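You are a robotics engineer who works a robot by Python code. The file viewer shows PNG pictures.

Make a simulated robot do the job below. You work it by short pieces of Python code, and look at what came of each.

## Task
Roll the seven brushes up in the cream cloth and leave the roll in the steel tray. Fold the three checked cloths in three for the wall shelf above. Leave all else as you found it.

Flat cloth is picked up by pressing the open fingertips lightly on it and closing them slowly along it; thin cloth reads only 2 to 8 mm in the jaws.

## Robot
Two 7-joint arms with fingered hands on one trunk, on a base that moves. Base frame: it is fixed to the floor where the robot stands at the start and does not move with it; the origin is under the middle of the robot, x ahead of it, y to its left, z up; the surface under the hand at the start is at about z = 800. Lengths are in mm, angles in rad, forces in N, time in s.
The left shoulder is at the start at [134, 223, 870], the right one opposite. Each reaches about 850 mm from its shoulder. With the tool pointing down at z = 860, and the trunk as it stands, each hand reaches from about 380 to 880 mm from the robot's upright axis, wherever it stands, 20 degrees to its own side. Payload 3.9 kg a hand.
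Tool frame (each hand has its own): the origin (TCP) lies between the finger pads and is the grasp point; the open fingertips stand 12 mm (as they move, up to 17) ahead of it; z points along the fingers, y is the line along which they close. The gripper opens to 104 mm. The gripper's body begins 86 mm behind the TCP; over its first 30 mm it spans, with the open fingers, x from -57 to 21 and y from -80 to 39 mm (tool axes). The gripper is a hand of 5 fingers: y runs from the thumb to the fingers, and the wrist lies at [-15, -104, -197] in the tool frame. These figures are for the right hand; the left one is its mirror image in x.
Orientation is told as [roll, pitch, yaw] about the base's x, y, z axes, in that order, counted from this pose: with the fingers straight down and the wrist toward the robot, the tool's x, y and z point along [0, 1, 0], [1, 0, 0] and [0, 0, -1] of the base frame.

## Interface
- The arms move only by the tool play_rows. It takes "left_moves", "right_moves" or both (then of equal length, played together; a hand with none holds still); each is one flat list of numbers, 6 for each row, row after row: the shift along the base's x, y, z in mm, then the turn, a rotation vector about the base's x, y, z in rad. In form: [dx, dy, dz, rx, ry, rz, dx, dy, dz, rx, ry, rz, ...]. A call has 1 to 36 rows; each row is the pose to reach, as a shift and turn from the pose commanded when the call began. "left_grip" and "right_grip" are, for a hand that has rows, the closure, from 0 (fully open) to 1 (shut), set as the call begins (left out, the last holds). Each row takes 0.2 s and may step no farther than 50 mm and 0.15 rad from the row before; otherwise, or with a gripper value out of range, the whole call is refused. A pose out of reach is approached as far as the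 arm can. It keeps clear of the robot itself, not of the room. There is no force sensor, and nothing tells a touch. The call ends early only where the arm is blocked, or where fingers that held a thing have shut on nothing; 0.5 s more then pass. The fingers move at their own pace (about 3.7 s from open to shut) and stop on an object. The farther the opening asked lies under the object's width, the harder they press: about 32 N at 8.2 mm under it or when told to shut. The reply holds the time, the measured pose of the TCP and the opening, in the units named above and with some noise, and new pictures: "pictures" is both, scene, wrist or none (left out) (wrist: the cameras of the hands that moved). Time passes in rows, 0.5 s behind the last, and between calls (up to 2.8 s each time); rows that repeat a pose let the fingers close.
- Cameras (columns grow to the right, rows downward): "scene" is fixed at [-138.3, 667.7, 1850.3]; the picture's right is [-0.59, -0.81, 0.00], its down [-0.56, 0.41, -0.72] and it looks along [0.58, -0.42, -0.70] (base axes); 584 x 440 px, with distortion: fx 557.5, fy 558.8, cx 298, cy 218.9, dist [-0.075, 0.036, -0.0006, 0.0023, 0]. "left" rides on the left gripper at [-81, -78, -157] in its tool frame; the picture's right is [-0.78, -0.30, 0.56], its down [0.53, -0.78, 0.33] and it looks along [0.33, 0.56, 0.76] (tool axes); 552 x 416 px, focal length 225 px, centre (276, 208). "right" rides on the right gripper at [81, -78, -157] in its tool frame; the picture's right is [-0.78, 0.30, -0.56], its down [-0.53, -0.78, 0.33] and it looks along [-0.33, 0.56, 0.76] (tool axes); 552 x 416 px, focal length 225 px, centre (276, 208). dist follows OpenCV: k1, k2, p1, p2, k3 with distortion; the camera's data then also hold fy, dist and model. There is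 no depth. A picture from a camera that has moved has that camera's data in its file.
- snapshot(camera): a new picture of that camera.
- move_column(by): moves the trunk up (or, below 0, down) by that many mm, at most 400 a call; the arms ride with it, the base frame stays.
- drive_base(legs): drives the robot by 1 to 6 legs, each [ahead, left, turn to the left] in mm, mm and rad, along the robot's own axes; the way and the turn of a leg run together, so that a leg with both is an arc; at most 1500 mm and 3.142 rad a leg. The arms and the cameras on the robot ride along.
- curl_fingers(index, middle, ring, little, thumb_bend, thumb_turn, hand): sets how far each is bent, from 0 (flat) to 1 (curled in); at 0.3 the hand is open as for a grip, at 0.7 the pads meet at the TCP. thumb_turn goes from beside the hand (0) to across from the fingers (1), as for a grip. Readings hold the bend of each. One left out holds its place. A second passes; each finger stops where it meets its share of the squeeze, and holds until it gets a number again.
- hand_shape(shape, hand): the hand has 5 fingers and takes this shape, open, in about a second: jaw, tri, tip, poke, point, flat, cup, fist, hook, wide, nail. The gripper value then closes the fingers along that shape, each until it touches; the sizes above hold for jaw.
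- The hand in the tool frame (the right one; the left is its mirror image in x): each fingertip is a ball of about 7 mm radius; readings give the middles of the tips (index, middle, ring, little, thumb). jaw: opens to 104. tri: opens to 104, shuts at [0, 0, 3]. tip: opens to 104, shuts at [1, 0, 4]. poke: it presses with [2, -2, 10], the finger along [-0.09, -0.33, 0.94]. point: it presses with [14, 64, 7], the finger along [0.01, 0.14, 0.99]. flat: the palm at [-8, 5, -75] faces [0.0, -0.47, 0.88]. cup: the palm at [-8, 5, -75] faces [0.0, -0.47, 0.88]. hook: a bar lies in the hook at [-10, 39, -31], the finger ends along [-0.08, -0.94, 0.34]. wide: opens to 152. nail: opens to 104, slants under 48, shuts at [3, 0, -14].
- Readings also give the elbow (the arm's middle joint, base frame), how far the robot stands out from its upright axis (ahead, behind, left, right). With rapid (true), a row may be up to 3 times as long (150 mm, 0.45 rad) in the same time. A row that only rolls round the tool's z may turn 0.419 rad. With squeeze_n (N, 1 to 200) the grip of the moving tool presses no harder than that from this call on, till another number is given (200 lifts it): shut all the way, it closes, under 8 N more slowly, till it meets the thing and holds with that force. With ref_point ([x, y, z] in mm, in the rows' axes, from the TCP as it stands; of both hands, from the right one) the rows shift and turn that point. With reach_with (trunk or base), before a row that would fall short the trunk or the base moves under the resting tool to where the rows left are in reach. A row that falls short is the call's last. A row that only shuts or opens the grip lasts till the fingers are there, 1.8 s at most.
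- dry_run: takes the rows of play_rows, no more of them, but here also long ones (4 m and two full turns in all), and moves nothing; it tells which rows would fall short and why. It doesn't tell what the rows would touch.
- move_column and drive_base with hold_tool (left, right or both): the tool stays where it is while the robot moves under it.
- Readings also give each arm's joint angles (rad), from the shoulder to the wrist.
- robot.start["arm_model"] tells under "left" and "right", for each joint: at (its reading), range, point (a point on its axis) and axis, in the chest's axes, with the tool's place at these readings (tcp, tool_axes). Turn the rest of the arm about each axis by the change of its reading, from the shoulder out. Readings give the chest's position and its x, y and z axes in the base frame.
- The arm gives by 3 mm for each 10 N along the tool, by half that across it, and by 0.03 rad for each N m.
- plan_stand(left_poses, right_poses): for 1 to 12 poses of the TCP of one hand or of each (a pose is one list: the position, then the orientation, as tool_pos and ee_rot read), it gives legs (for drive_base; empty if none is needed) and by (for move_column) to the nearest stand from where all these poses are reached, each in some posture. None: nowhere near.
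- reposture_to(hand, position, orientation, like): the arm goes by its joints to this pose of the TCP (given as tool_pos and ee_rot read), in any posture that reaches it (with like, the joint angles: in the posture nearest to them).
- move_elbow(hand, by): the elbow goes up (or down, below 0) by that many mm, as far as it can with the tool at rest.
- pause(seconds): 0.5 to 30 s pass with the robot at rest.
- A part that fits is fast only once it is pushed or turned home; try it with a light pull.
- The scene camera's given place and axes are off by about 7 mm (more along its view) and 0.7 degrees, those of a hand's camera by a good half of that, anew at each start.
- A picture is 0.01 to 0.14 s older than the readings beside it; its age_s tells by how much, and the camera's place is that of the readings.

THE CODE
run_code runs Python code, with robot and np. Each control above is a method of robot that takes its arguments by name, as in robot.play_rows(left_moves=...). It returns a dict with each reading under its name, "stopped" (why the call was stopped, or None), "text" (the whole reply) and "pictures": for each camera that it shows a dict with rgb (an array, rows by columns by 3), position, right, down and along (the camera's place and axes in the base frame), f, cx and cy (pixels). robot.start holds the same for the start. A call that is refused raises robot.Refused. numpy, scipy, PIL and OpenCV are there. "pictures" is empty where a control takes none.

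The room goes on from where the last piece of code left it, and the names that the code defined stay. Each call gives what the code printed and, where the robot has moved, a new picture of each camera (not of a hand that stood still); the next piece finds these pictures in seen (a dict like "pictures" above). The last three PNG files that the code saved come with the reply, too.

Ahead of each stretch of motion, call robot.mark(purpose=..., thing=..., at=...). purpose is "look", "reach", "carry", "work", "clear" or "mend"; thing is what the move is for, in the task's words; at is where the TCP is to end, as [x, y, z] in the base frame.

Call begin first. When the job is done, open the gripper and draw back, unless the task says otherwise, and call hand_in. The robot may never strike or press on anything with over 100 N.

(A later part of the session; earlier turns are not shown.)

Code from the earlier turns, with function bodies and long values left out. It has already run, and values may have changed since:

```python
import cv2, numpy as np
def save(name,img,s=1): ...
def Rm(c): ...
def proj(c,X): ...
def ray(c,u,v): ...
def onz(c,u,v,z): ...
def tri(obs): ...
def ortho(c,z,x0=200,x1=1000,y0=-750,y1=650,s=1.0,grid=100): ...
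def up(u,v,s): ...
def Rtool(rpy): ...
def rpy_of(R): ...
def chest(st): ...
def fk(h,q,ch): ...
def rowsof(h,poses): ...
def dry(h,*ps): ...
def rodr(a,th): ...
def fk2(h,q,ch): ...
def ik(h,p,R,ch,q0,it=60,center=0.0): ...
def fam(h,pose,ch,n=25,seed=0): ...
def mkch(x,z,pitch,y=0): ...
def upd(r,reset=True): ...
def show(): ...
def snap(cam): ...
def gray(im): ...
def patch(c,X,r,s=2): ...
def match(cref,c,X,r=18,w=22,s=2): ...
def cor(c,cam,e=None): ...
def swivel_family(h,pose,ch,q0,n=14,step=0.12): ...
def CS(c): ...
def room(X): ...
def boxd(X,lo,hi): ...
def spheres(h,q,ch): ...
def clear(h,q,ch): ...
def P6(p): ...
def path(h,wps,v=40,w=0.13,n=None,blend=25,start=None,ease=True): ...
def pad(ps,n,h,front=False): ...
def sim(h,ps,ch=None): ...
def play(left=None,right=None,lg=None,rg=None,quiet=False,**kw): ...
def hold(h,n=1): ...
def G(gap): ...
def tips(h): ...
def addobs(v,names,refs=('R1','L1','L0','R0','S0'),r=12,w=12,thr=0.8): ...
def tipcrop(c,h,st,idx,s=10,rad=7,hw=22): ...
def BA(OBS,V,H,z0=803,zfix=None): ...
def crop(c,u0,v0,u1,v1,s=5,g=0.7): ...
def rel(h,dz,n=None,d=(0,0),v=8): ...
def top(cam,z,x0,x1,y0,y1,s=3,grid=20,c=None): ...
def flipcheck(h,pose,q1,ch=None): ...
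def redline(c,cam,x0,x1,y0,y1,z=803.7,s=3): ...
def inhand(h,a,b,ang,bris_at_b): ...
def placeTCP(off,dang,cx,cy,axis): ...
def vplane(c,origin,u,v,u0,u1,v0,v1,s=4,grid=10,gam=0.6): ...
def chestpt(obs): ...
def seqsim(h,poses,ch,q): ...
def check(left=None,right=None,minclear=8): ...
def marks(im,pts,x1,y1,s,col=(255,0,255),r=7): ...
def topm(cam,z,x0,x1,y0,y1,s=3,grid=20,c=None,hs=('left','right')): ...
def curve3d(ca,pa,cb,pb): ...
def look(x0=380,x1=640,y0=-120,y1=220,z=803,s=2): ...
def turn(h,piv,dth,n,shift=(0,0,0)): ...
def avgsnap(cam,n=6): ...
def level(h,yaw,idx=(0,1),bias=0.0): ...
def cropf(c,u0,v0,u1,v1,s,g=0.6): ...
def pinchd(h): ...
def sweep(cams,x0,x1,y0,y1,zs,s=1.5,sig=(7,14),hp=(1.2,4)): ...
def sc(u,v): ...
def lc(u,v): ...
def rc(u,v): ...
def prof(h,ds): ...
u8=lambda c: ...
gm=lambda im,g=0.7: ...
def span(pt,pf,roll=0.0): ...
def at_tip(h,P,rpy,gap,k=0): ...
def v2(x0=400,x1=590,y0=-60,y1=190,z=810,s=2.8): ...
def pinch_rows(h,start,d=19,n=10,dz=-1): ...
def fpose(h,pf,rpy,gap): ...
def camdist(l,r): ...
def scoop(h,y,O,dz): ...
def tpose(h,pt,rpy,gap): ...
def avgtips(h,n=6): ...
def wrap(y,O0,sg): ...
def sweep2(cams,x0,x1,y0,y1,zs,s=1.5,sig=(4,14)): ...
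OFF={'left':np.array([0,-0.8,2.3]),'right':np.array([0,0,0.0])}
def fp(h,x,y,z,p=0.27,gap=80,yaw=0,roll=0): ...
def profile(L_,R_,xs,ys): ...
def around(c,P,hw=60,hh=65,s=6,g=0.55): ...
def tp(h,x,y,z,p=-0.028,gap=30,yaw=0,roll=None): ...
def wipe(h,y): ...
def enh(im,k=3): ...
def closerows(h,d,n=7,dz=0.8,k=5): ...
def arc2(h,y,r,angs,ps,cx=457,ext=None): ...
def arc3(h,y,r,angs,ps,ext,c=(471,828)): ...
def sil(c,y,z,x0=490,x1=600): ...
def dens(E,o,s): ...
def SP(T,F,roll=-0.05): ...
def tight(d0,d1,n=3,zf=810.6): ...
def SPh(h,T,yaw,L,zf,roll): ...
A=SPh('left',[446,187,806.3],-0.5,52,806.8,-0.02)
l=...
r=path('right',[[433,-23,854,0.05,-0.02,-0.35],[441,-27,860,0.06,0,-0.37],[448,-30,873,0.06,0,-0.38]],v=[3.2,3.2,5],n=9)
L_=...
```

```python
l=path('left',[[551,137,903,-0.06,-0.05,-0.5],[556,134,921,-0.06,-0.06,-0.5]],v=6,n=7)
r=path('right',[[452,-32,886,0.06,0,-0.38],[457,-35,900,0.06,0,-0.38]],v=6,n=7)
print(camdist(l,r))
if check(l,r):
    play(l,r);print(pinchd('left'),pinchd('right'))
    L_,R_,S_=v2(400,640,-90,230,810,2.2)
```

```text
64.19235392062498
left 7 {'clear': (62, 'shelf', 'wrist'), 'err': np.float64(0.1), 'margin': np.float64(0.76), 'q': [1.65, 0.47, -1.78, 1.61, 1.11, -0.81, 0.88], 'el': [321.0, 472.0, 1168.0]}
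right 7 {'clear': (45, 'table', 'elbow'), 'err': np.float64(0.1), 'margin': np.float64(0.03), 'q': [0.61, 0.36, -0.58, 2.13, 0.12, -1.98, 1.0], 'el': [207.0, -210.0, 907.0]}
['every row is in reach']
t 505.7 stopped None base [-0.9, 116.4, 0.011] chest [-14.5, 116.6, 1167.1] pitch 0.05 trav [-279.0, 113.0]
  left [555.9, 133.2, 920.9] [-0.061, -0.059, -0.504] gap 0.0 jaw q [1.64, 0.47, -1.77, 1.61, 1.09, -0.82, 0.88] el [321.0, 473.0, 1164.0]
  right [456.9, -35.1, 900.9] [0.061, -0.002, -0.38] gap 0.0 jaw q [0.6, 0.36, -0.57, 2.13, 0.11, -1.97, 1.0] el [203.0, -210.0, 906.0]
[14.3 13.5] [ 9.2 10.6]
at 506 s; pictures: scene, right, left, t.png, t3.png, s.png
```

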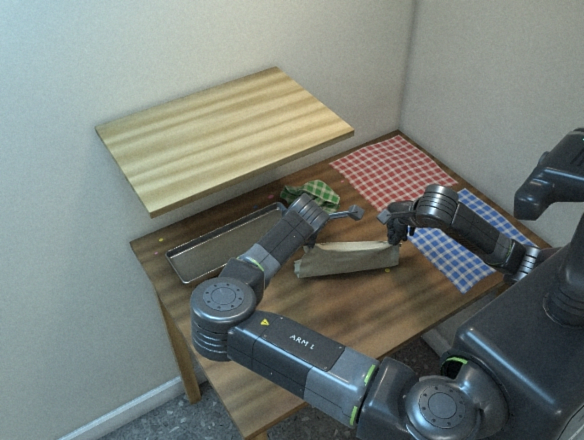

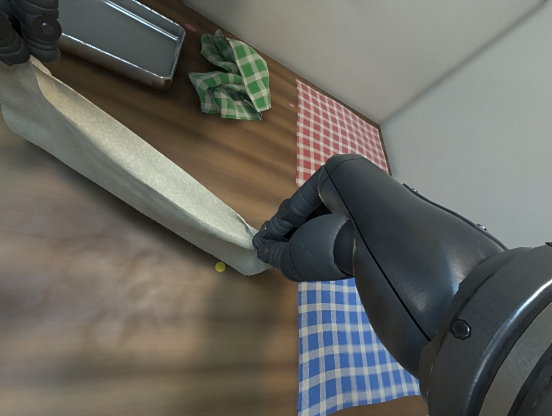

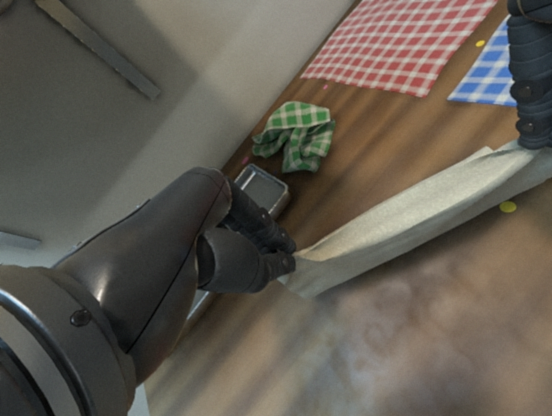

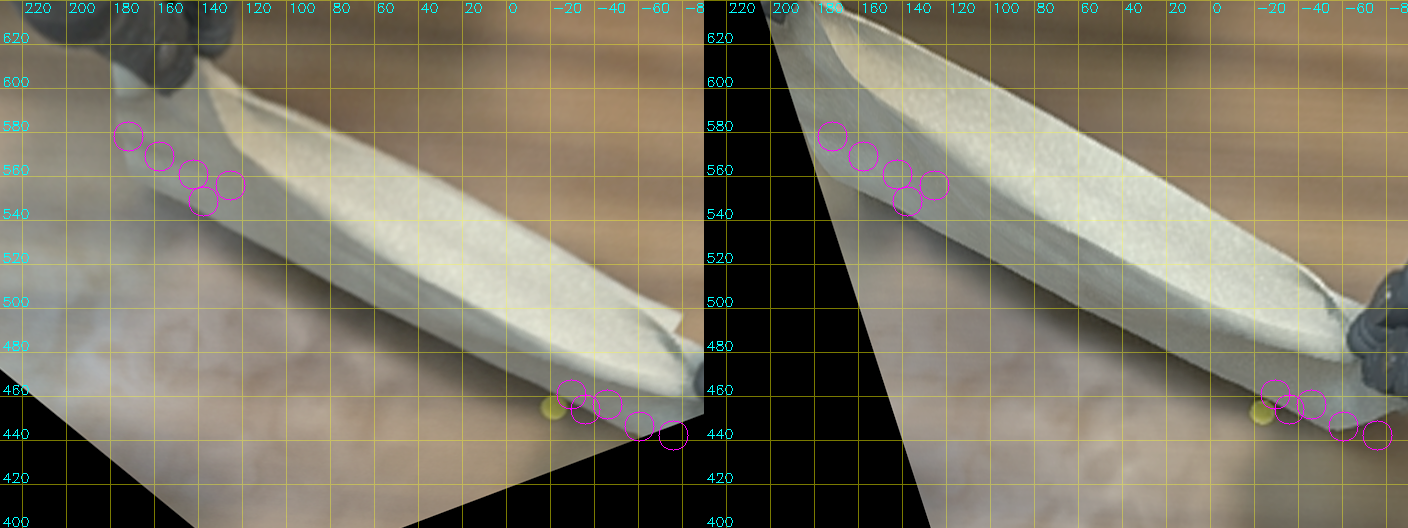

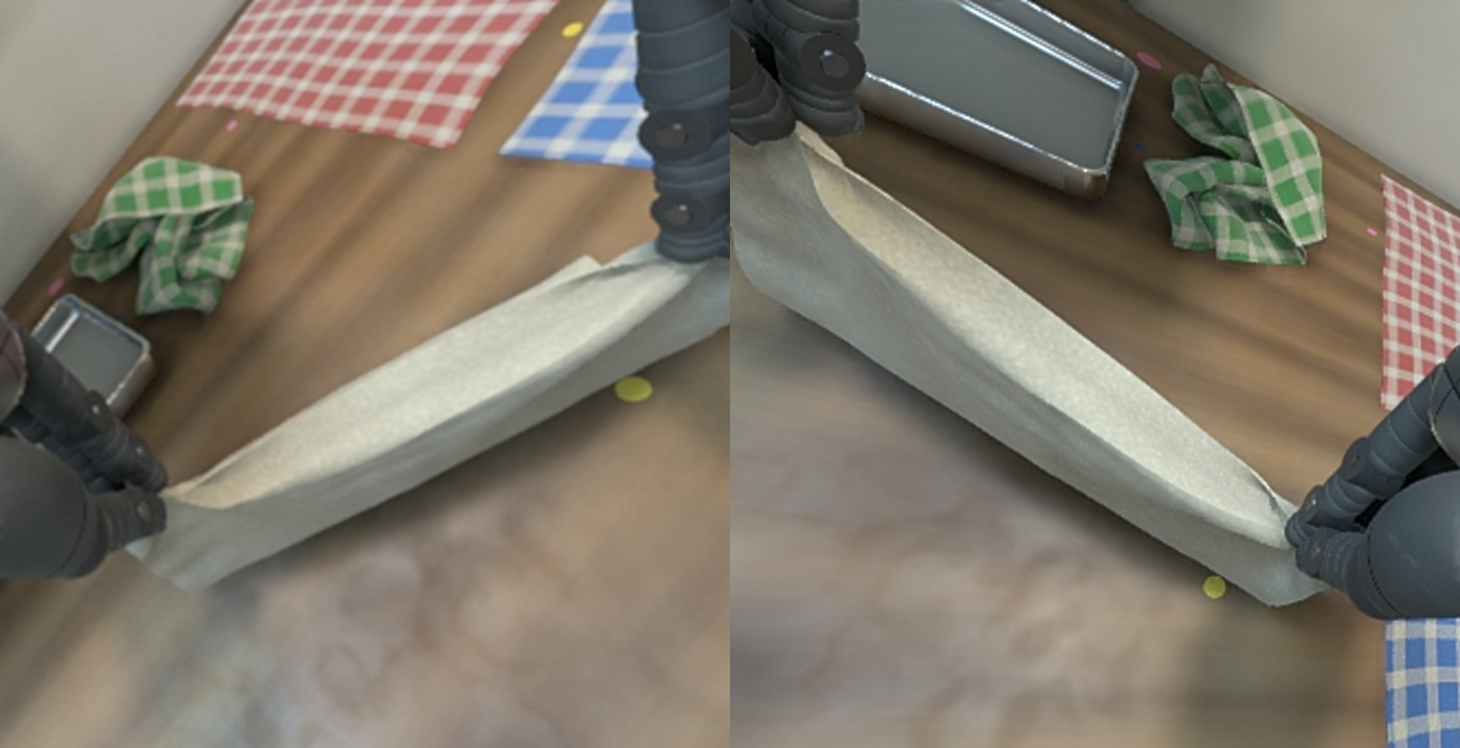

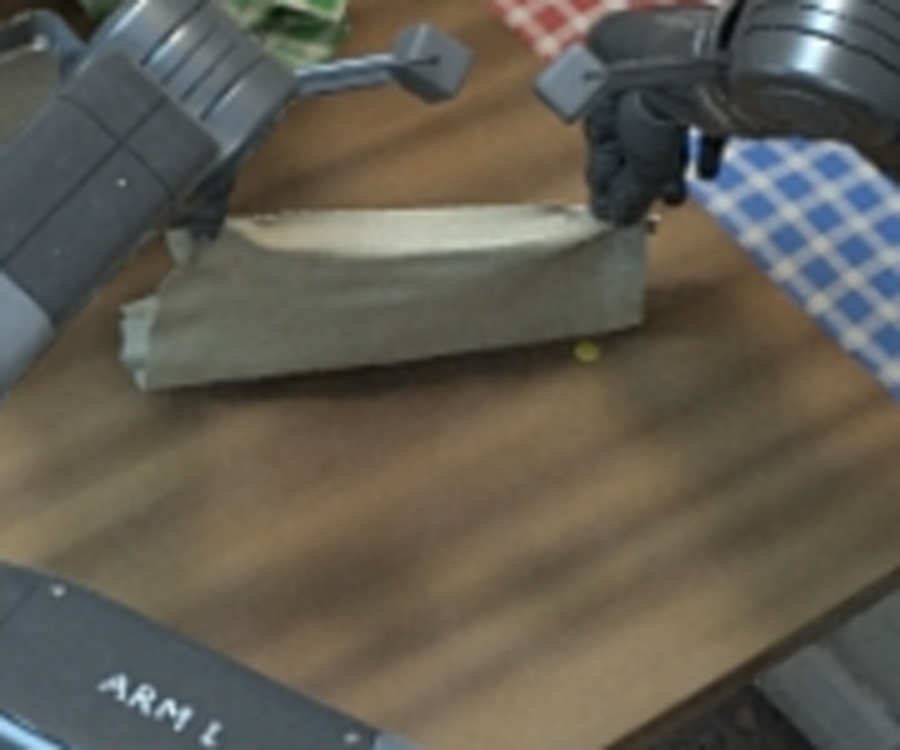

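```python
uu=np.array([0.868,-0.497,0])
def arcw(base,Rr,pts,rpys):
    return [(np.array(base,float)+uu*a+[0,0,z],Rtool(q)) for (a,z),q in zip(pts,rpys)]
# a = distance ahead of the rear wall, z = TCP height
Lb=[550,137,0];Rb=[456,-34,0]
lw=arcw(Lb,None,[(10,933),(38,922),(62,898),(76,868)],[[-0.06,-0.08,-0.5],[-0.06,-0.14,-0.5],[-0.06,-0.14,-0.5],[-0.06,-0.1,-0.5]])
rw=arcw(Rb,None,[(6,907),(28,899),(47,882),(60,860)],[[0.08,0.02,-0.35],[0.08,0.02,-0.38],[0.08,0.02,-0.4],[0.08,0.02,-0.42]])
l=path('left',lw[:1],v=5,n=3);r=path('right',rw[:1],v=5,n=3)
l+=path('left',lw[1:],v=12,n=8,start=l[-1]);r+=path('right',rw[1:],v=10,n=8,start=r[-1])
print(camdist(l,r),l[-1][0],r[-1][0])
ok=check(l,r)
```

```text
61.528161265874616 [615.968  99.228 868.   ] [508.08 -63.82 860.  ]
left 11 {'clear': (44, 'shelf', 'wrist'), 'err': np.float64(0.4), 'margin': np.float64(0.68), 'q': [1.53, 0.28, -1.78, 1.25, 1.11, -0.66, 0.76], 'el': [340.0, 413.0, 1128.0]}
right 11 {'clear': (45, 'table', 'elbow'), 'err': np.float64(0.3), 'margin': np.float64(0.03), 'q': [0.59, 0.38, -0.52, 1.92, 0.14, -1.76, 0.97], 'el': [201.0, -218.0, 906.0]}
['every row is in reach']
at 506 s; pictures: scene
```

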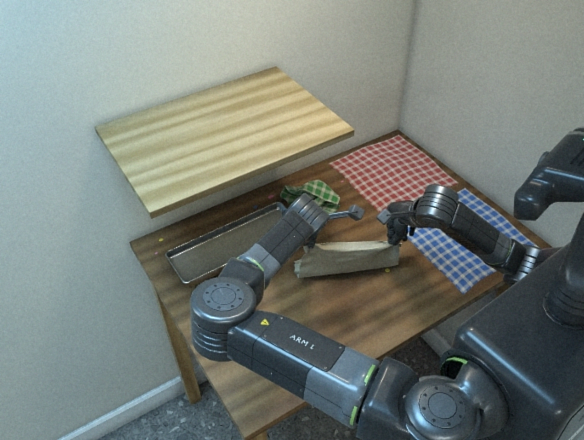

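```python
lw=arcw(Lb,None,[(10,932),(37,922),(65,904),(86,877)],[[-0.06,-0.08,-0.5],[-0.06,-0.15,-0.5],[-0.06,-0.18,-0.5],[-0.06,-0.14,-0.5]])
rw=arcw(Rb,None,[(6,906),(27,898),(49,884),(66,863)],[[0.08,0.02,-0.35],[0.08,0.02,-0.38],[0.08,0.02,-0.4],[0.08,0.02,-0.42]])
l=path('left',lw[:1],v=5,n=3);r=path('right',rw[:1],v=5,n=3)
l+=path('left',lw[1:],v=12,n=8,start=l[-1]);r+=path('right',rw[1:],v=10,n=8,start=r[-1])
if check(l,r):
    play(l,r);print(pinchd('left'),pinchd('right'))
    L_,R_,S_=v2(430,670,-120,200,812,2.2)
```

```text
left 11 {'clear': (45, 'shelf', 'wrist'), 'err': np.float64(0.2), 'margin': np.float64(0.67), 'q': [1.53, 0.27, -1.78, 1.24, 1.08, -0.64, 0.78], 'el': [340.0, 411.0, 1130.0]}
right 11 {'clear': (45, 'table', 'elbow'), 'err': np.float64(0.3), 'margin': np.float64(0.03), 'q': [0.6, 0.38, -0.51, 1.9, 0.15, -1.76, 0.96], 'el': [205.0, -219.0, 909.0]}
['every row is in reach']
t 509.0 stopped None base [-0.9, 116.4, 0.011] chest [-14.2, 116.0, 1167.5] pitch 0.05 trav [-279.0, 113.0]
  left [625.1, 93.9, 877.3] [-0.058, -0.136, -0.504] gap 0.0 jaw q [1.54, 0.26, -1.79, 1.24, 1.08, -0.63, 0.78] el [340.0, 410.0, 1132.0]
  right [512.7, -67.1, 863.0] [0.077, 0.021, -0.417] gap 0.0 jaw q [0.6, 0.4, -0.52, 1.91, 0.15, -1.75, 0.97] el [202.0, -221.0, 910.0]
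[14.3 13.5] [ 9.2 10.6]
at 509 s; pictures: scene, right, left, t.png, t3.png, s.png
```

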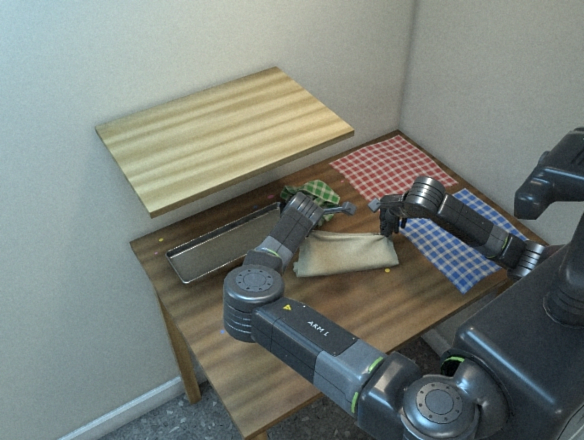

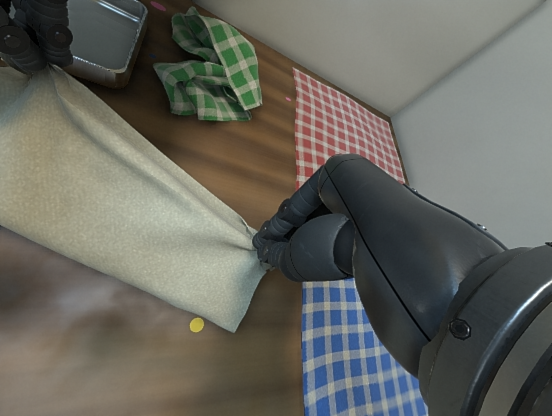

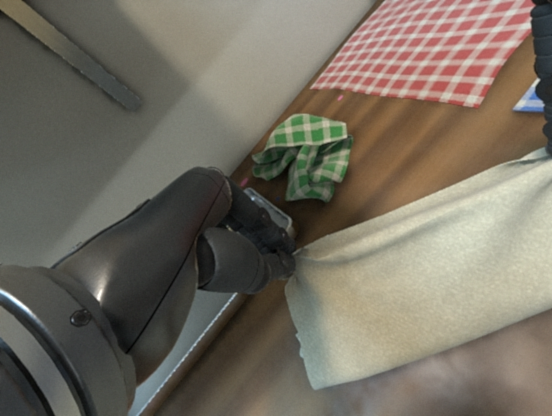

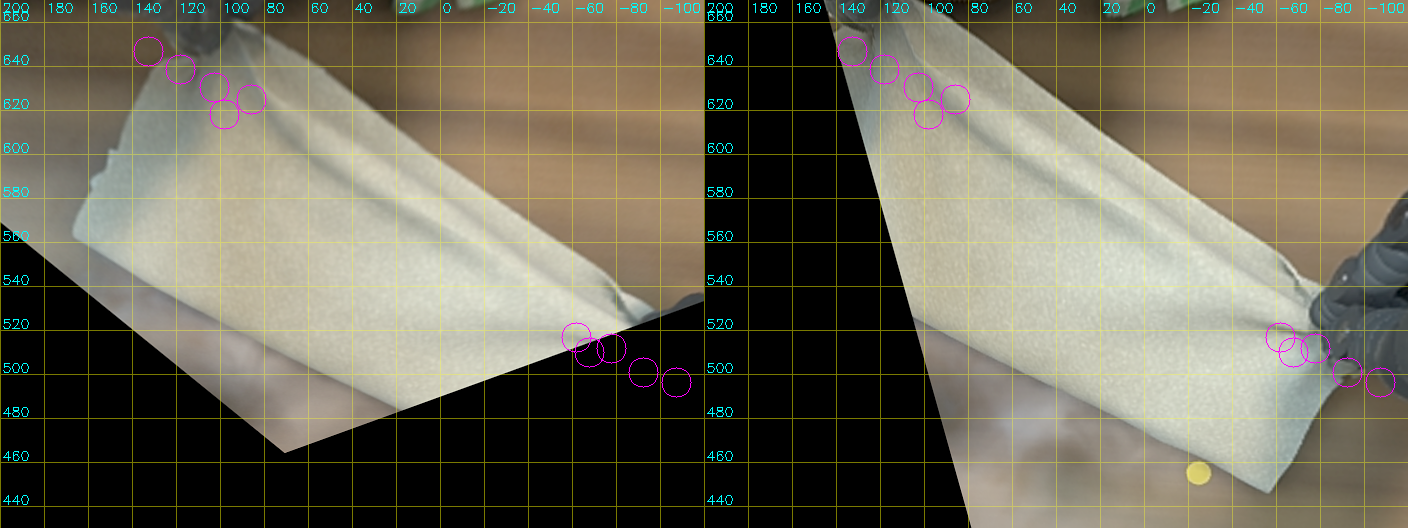

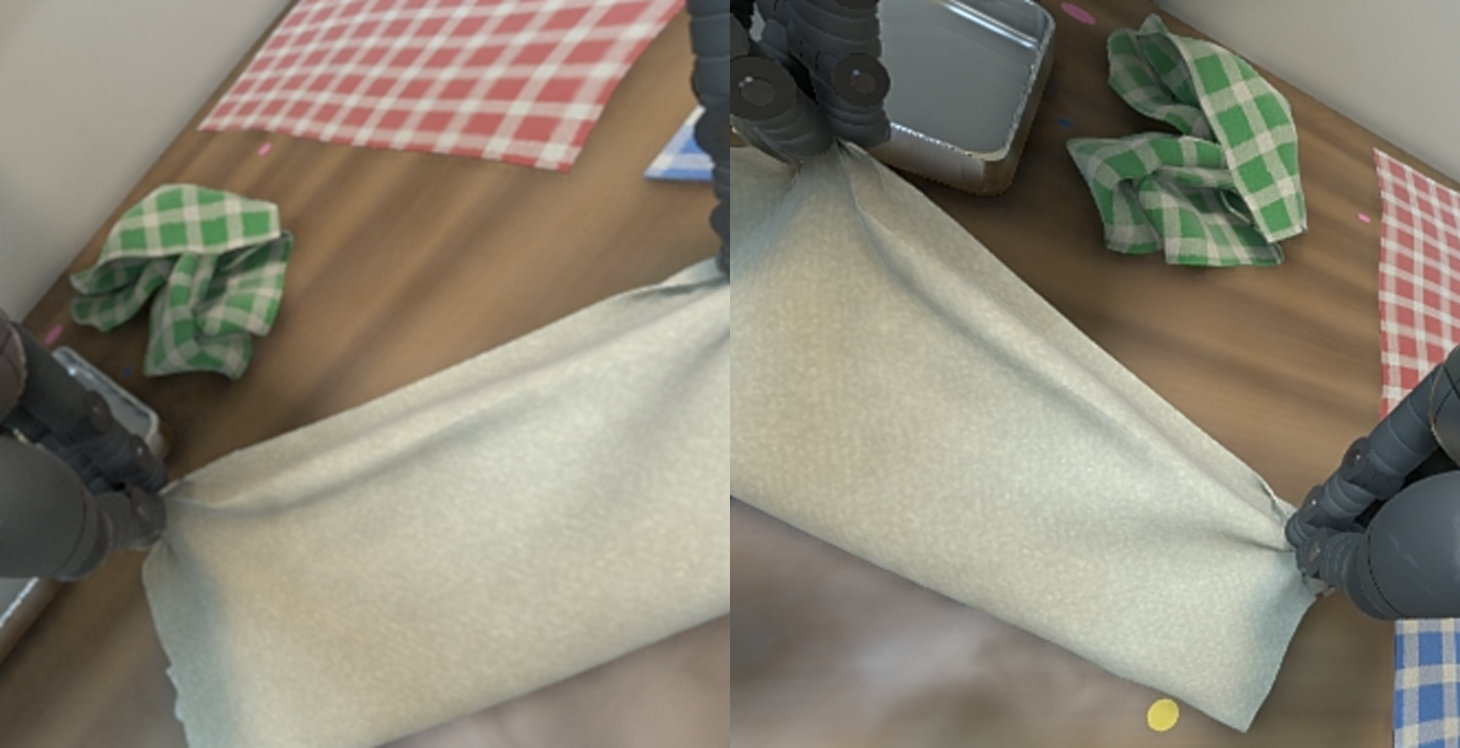

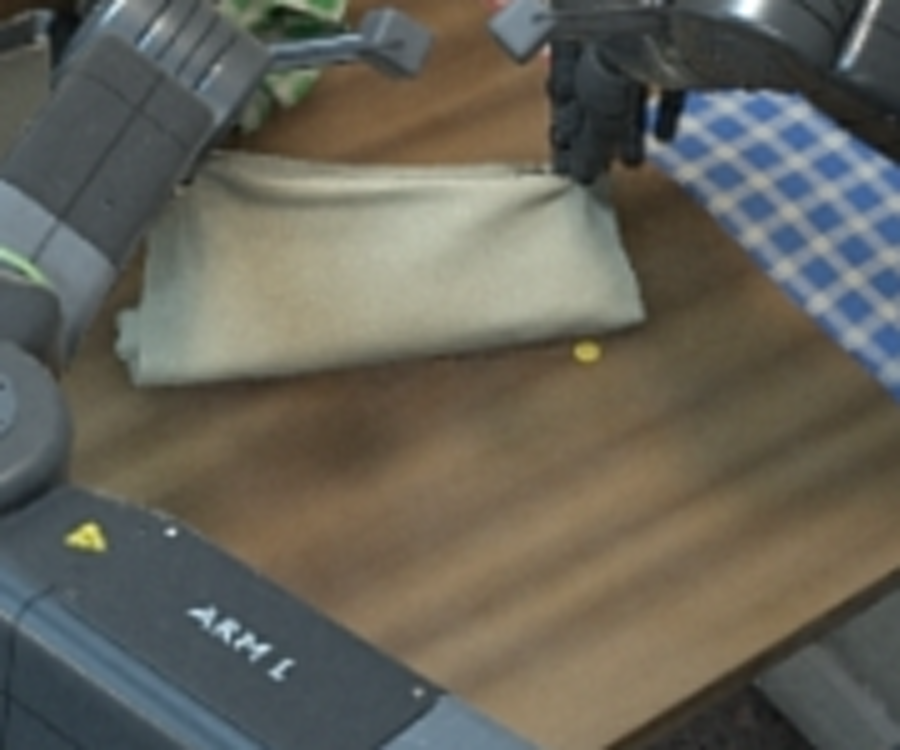

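```python
lw=arcw(Lb,None,[(92,850),(88,823)],[[-0.06,-0.12,-0.5],[-0.06,-0.12,-0.5]])
rw=arcw(Rb,None,[(73,842),(71,821)],[[0.08,-0.02,-0.44],[0.08,-0.06,-0.45]])
l=path('left',lw,v=11,n=6);r=path('right',rw,v=10,n=6)
if check(l,r):
    play(l,r,quiet=True)
    l=prof('left',[[0,0,0],[0,0,1],uu*2+[0,0,4],uu*2+[0,0,12],uu*-8+[0,0,26],uu*-30+[0,0,34]])
    r=prof('right',[[0,0,0],[0,0,1],uu*2+[0,0,4],uu*3+[0,0,12],uu*-4+[0,0,26],uu*-20+[0,0,34]])
    play(l,r,lg=G(34),rg=G(34))
    L_,R_,S_=v2(430,670,-120,200,812,2.2)
```

```text
left 6 {'clear': (48, 'shelf', 'wrist'), 'err': np.float64(0.3), 'margin': np.float64(0.62), 'q': [1.45, 0.22, -1.82, 1.13, 1.07, -0.56, 0.76], 'el': [340.0, 394.0, 1103.0]}
right 6 {'clear': (48, 'table', 'elbow'), 'err': np.float64(0.4), 'margin': np.float64(0.26), 'q': [0.52, 0.4, -0.57, 1.87, 0.02, -1.61, 1.05], 'el': [182.0, -224.0, 896.0]}
['every row is in reach']
t 514.1 stopped None base [-0.9, 116.4, 0.011] chest [-14.1, 115.9, 1167.5] pitch 0.05 trav [-279.0, 113.0]
  left [600.8, 108.5, 857.3] [-0.056, -0.124, -0.504] gap 33.0 jaw q [1.51, 0.33, -1.8, 1.36, 0.97, -0.64, 0.88] el [333.0, 432.0, 1122.0]
  right [500.2, -59.0, 855.8] [0.077, -0.063, -0.447] gap 33.6 jaw q [0.53, 0.39, -0.57, 1.98, 0.02, -1.74, 1.03] el [186.0, -218.0, 898.0]
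at 514 s; pictures: scene, right, left, t.png, t3.png, s.png
```

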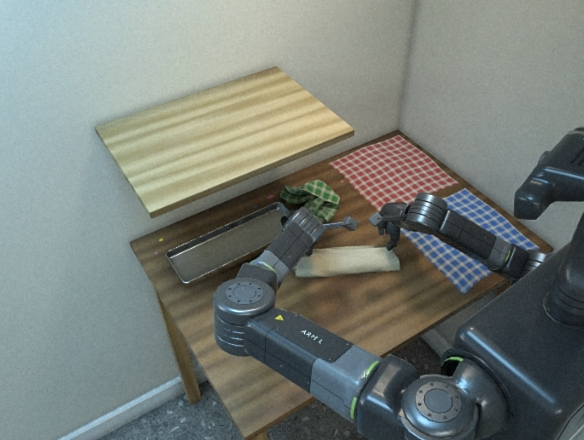

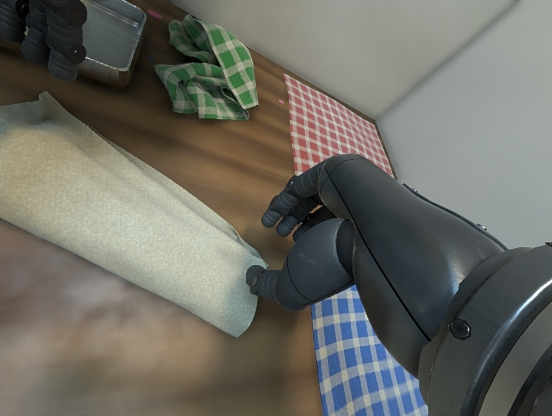

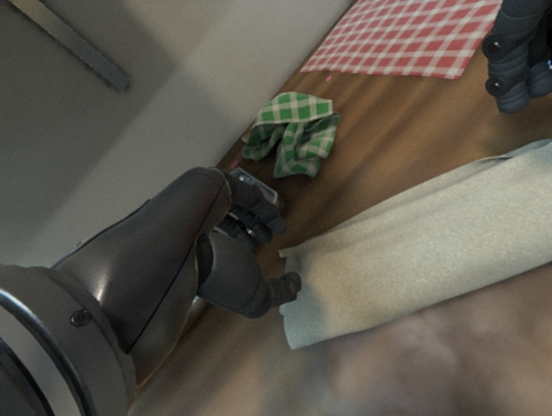

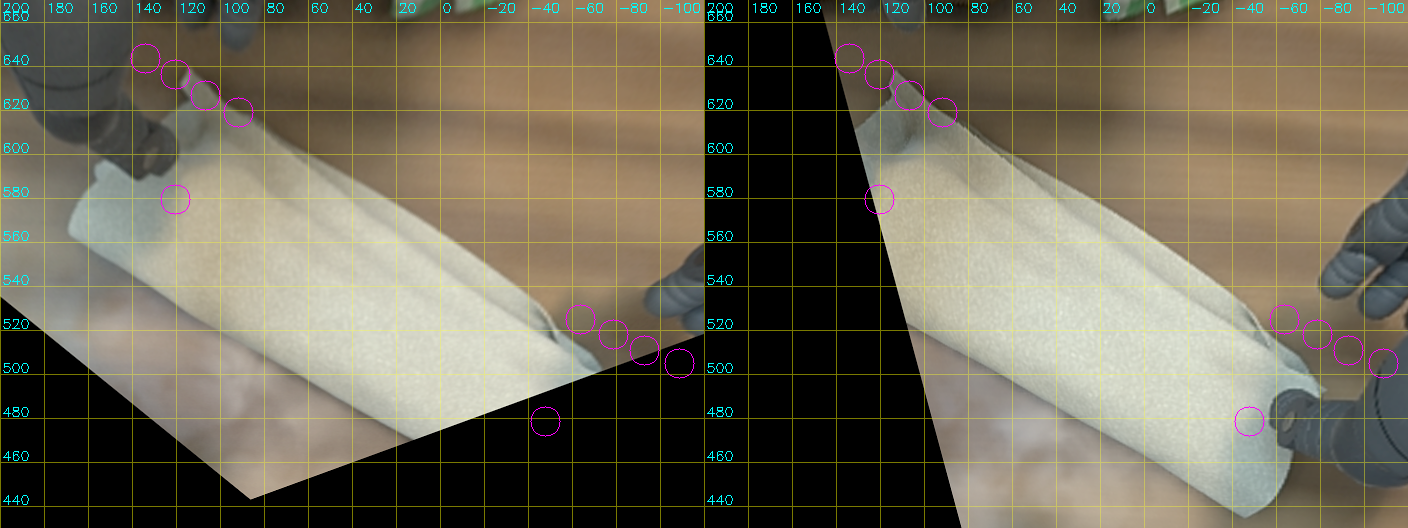

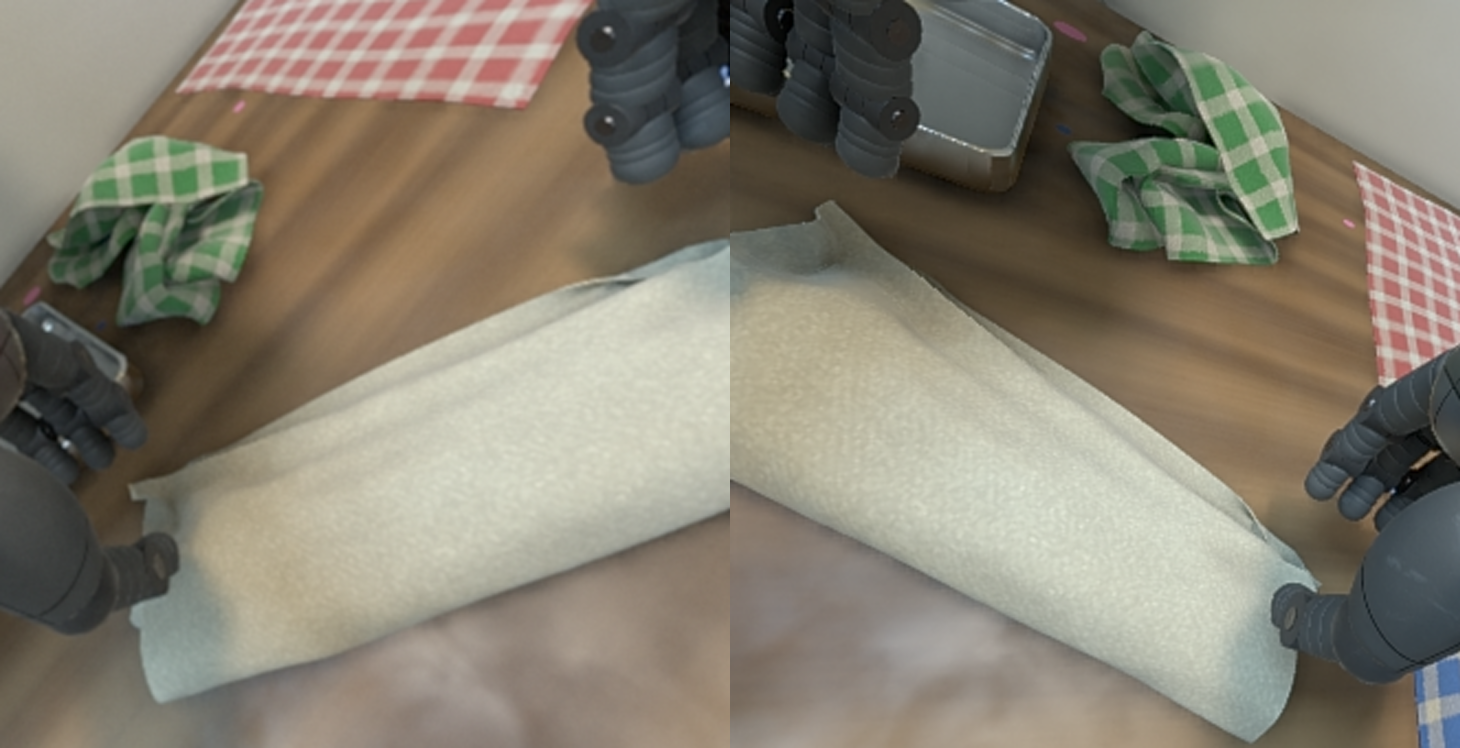

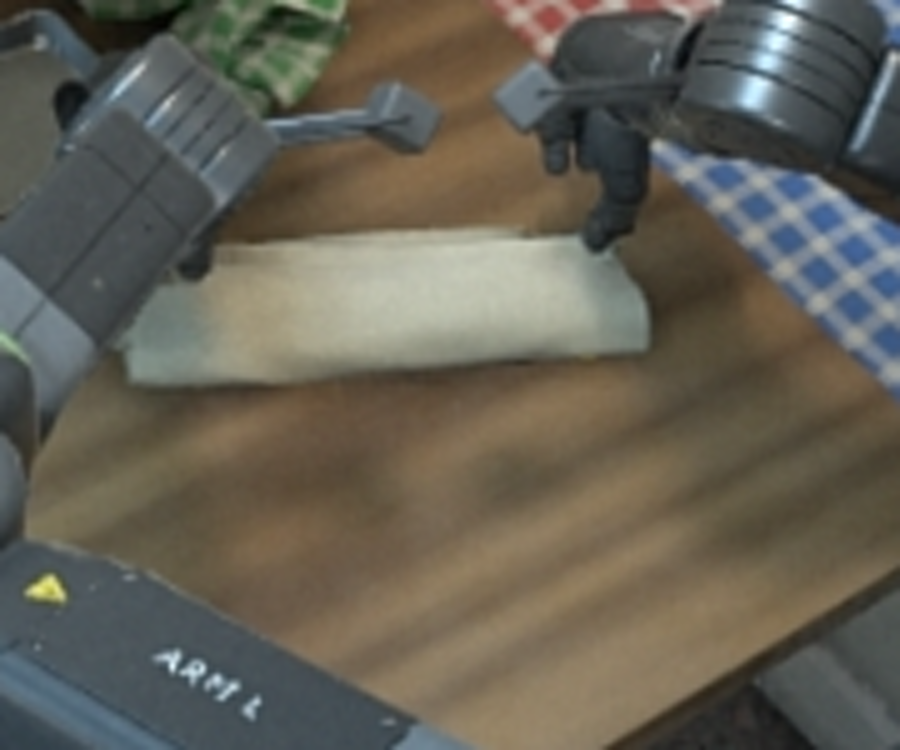

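```python
L_=avgsnap('left',12);R_=avgsnap('right',12)
Lc=cor(L_,'left');Rc=cor(R_,'right')
yw=-0.55;ua=np.array([np.cos(yw),np.sin(yw),0]);va=np.array([-np.sin(yw),np.cos(yw),0]);O=np.array([497.,55,0])
def samp(c,X):
    uv=proj(c,X).astype(np.float32);return cv2.remap(c['rgb'].mean(2).astype(np.float32),uv[...,0],uv[...,1],cv2.INTER_CUBIC)
def xsec(Lc,Rc,O,ua,va,b0,b1,a0=-8,a1=92,zs=np.arange(798,840,0.5),e=(0,)):
    A,B=np.meshgrid(np.arange(a0-6,a1+6,0.5),np.arange(b0,b1,0.5));best=[]
    for z in zs:
        X=O+A[...,None]*ua+B[...,None]*va;X[...,2]=z
        a=samp(Lc,X);sc=[]
        a=cv2.GaussianBlur(a,(0,0),1.0)-cv2.GaussianBlur(a,(0,0),4)
        for de in e:
            b=samp(Rc,X+ua*de);b=cv2.GaussianBlur(b,(0,0),1.0)-cv2.GaussianBlur(b,(0,0),4)
            f=lambda m:cv2.GaussianBlur(m.mean(0)[None],(0,0),4)[0]
            sc.append(f(a*b)/np.sqrt(f(a*a)*f(b*b)))
        best.append(sc)
    return A[0],np.array(best)
es=np.arange(-2.5,2.6,0.5);zs=np.arange(798,840,0.5)
for b0,b1 in((-45,-10),(-15,20),(15,50)):
    a,S=xsec(Lc,Rc,O,ua,va,b0,b1,e=es)
    k=np.argmax(S.max(0)[:,30:150].mean(1));print(b0,'e',es[k])
    Sk=S[:,max(k-1,0):k+2].max(1)
    print(' '.join('%d:%.0f/%.1f'%(a[i],zs[Sk[:,i].argmax()],Sk[:,i].max()) for i in range(12,len(a)-12,10)))
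```

```text
-45 e 0.0
-8:840/0.7 -3:805/1.0 2:798/1.0 7:822/0.8 12:824/0.9 17:826/0.9 22:826/0.9 27:825/0.9 32:824/0.9 37:823/0.9 42:822/0.9 47:820/0.9 52:818/0.9 57:840/0.9 62:833/0.9 67:814/1.0 72:813/1.0 77:831/1.0 82:824/1.0 87:802/1.0
-15 e 0.0
-8:836/1.0 -3:804/1.0 2:798/0.9 7:821/0.8 12:823/0.9 17:824/0.7 22:824/0.8 27:824/0.9 32:824/0.9 37:824/0.9 42:822/0.9 47:820/0.9 52:818/0.8 57:816/0.8 62:814/0.9 67:840/0.9 72:830/0.9 77:822/0.9 82:826/1.0 87:818/1.0
15 e 0.0
-8:816/0.8 -3:798/0.9 2:817/0.8 7:820/0.9 12:821/0.9 17:821/0.9 22:821/0.9 27:822/0.9 32:823/0.9 37:824/0.9 42:823/0.9 47:820/0.8 52:819/0.9 57:817/0.8 62:814/0.9 67:813/0.9 72:840/0.9 77:836/1.0 82:828/1.0 87:810/1.0
at 514 s; pictures: none, as the robot has not moved
```

```python
robot.mark(purpose='reach',thing='roll of brushes',at=[561,101,812])
def AB(a,b,z): return O+ua*a+va*b+[0,0,z]
def grip(h,b,a0,a1,zt,zf,toe=0.2,roll=0.1):
    m=1 if h=='left' else -1;d=(a1-a0)/2*np.tan(toe)
    (P,R),g=span(AB(a0,b+m*d,zt),AB(a1,b-m*d,zf),roll=-m*roll);return (P+OFF[h],R),g
A,gl=grip('left',73,-16,75,808.6,809.6);B,gr=grip('right',-70,-13,76,807.8,808.8)
print(A[0],rpy_of(A[1]),gl,B[0],rpy_of(B[1]),gr)
l=path('left',[(A[0]+[3,2,40],A[1])],v=10,n=7);r=path('right',[(B[0]+[0,-2,40],B[1])],v=10,n=7)
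l+=path('left',[(A[0]+[0,0,10],A[1]),A],v=[12,6],n=5,start=l[-1]);r+=path('right',[(B[0]+[0,0,10],B[1]),B],v=[12,6],n=5,start=r[-1])
print(camdist(l,r))
ok=check(l,r)
```

```text
[560.46571088 101.30251224 814.58303693] [-0.1        -0.02476585 -0.75      ] 78.85621971470073 [487.08114208 -21.41381923 811.48299257] [ 0.1        -0.02532215 -0.35      ] 76.81566302486733
48.46378714863531
left 12 {'clear': (48, 'table', 'knuck'), 'err': np.float64(0.3), 'margin': np.float64(0.73), 'q': [1.47, 0.33, -1.84, 1.31, 1.37, -0.56, 0.37], 'el': [333.0, 429.0, 1110.0]}
right 12 {'clear': (44, 'table', 'elbow'), 'err': np.float64(0.4), 'margin': np.float64(0.26), 'q': [0.47, 0.36, -0.63, 1.94, 0.02, -1.63, 1.03], 'el': [171.0, -209.0, 884.0]}
['every row is in reach']
at 514 s; pictures: scene
```

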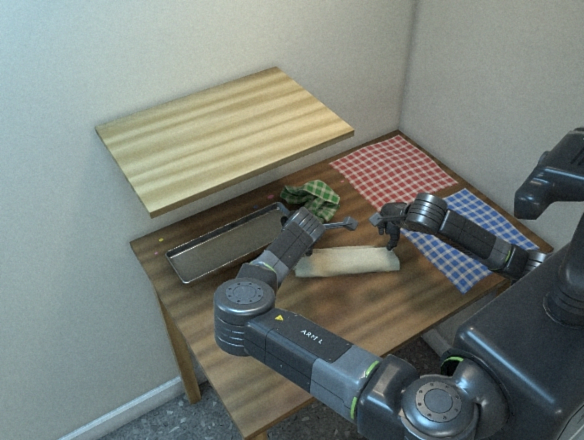

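```python
play(l,r,lg=G(78),rg=G(77));print(tips('left').round(1),tips('right').round(1))
L_,R_,S_=v2(430,670,-120,200,812,2.2)
```

```text
t 516.8 stopped None base [-0.9, 116.4, 0.011] chest [-14.7, 116.3, 1168.3] pitch 0.049 trav [-279.0, 113.0]
  left [560.4, 101.9, 815.2] [-0.101, -0.026, -0.752] gap 78.7 jaw q [1.46, 0.33, -1.83, 1.3, 1.36, -0.56, 0.37] el [331.0, 430.0, 1107.0]
  right [486.5, -20.8, 812.9] [0.094, -0.026, -0.354] gap 77.8 jaw q [0.47, 0.36, -0.64, 1.93, 0.02, -1.62, 1.04] el [169.0, -208.0, 886.0]
[[590.1  65.9 811.8]
 [602.3  78.5 810.9]
 [612.6  91.2 814.3]
 [625.3 101.3 826.6]
 [526.1 134.4 810.8]] [[532.5 -31.  810.8]
 [525.9 -46.2 808.7]
 [520.2 -62.  810.9]
 [514.1 -76.8 822.4]
 [443.2  -4.9 808.1]]
at 517 s; pictures: scene, right, left, t.png, t3.png, s.png
```

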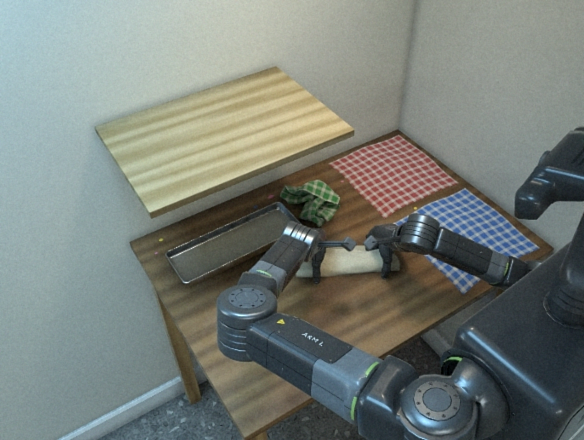

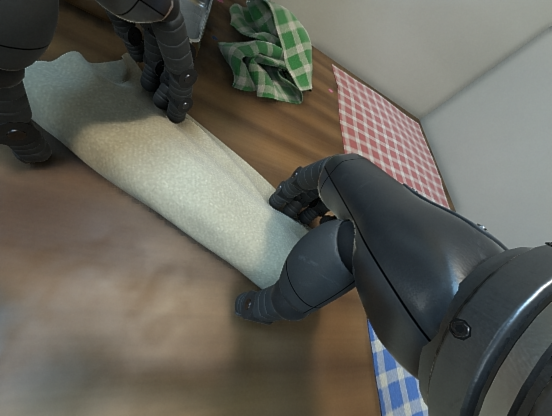

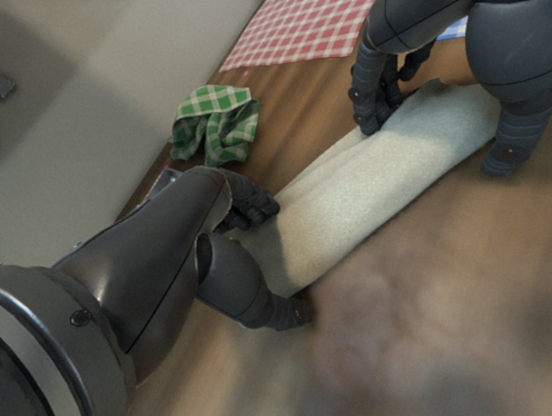

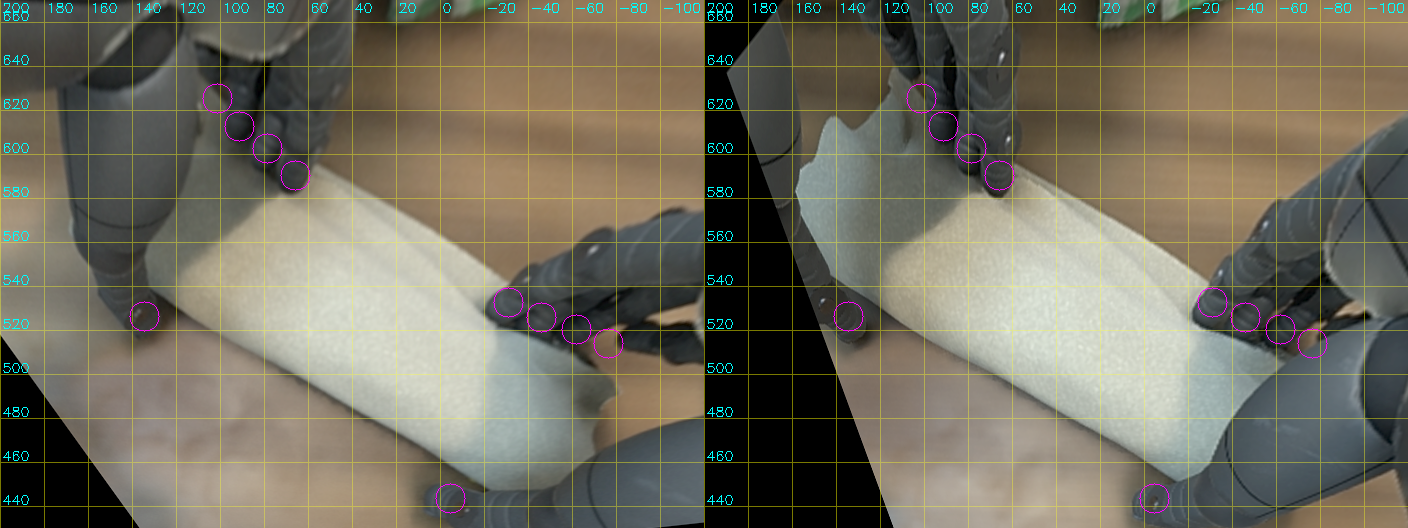

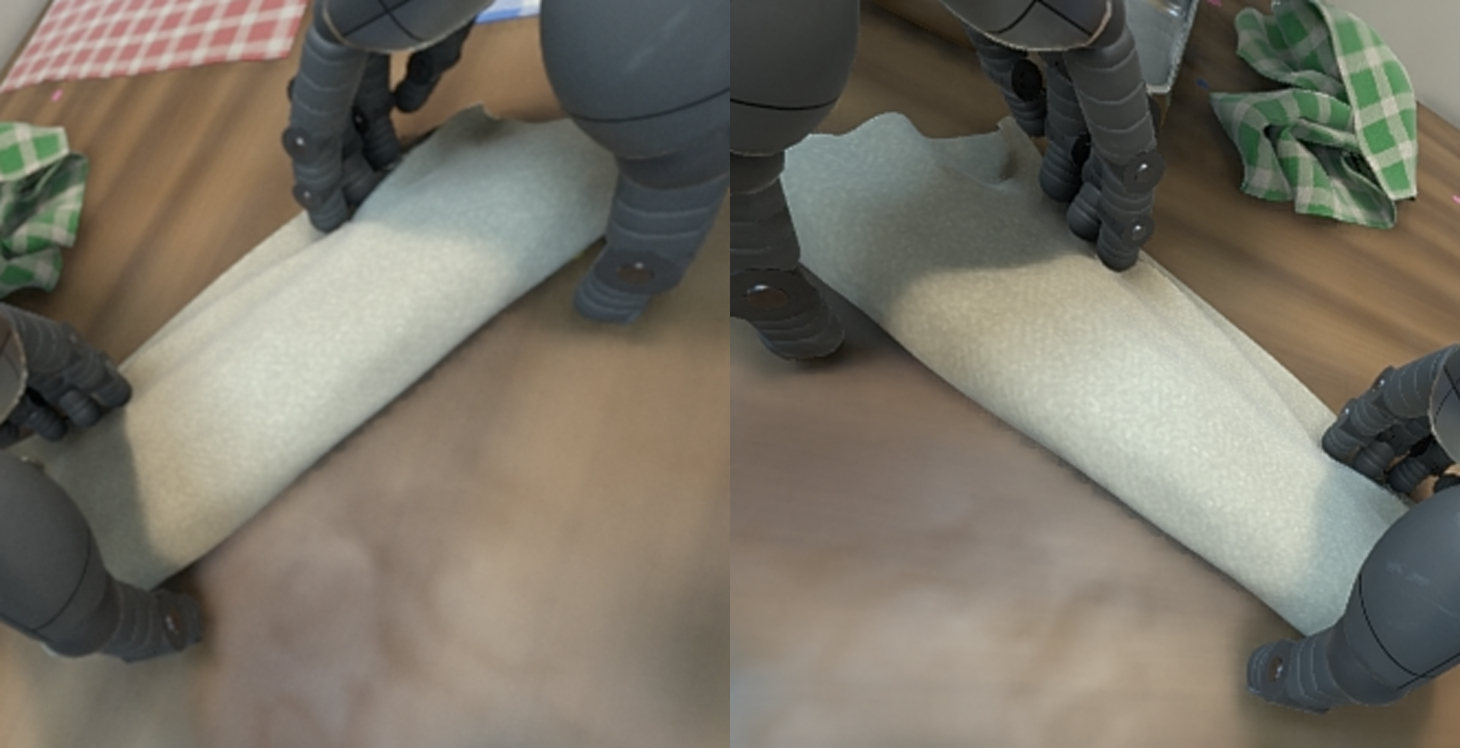

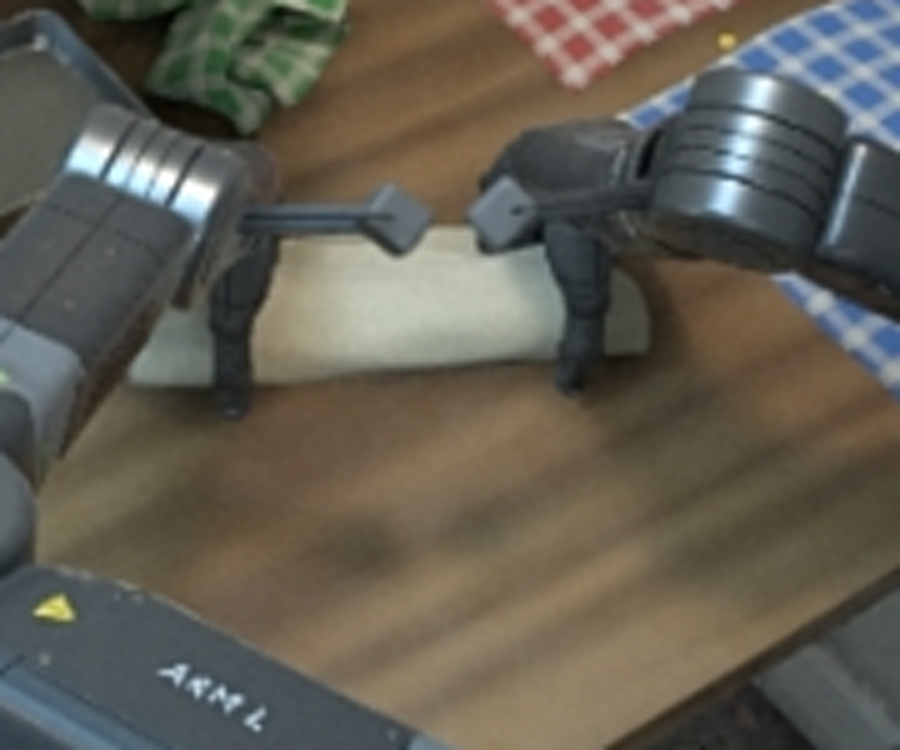

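```python
OFF['left']=np.zeros(3)
robot.mark(purpose='carry',thing='roll of brushes',at=[746,291,816])
l=prof('left',[[0,0,-1.5],[0,0,-2.6]]+[[0,0,-2.6]]*8);r=prof('right',[[0,0,0]]*10)
play(l,r,lg=1,rg=1,squeeze_n=6)
print(tips('left').round(1),tips('right').round(1))
L_,R_,S_=v2(430,670,-120,200,812,2.2)
```

```text
t 519.2 stopped None base [-0.9, 116.4, 0.011] chest [-15.0, 116.2, 1168.3] pitch 0.048 trav [-279.0, 113.0]
  left [561.1, 101.0, 813.7] [-0.101, -0.03, -0.752] gap 47.0 jaw q [1.45, 0.32, -1.83, 1.3, 1.36, -0.55, 0.36] el [331.0, 429.0, 1106.0]
  right [486.7, -20.6, 813.5] [0.094, -0.026, -0.352] gap 55.0 jaw q [0.47, 0.36, -0.64, 1.93, 0.02, -1.62, 1.04] el [170.0, -208.0, 886.0]
[[575.7  78.8 811.4]
 [584.4  93.1 808.3]
 [589.5 111.3 810.4]
 [593.5 130.6 821.7]
 [527.2 130.  808.9]] [[514.  -23.2 810.7]
 [512.2 -41.  808.8]
 [495.8 -53.7 809.8]
 [510.9 -76.6 823.1]
 [445.1  -3.4 809.3]]
at 519 s; pictures: scene, right, left, t.png, t3.png, s.png
```

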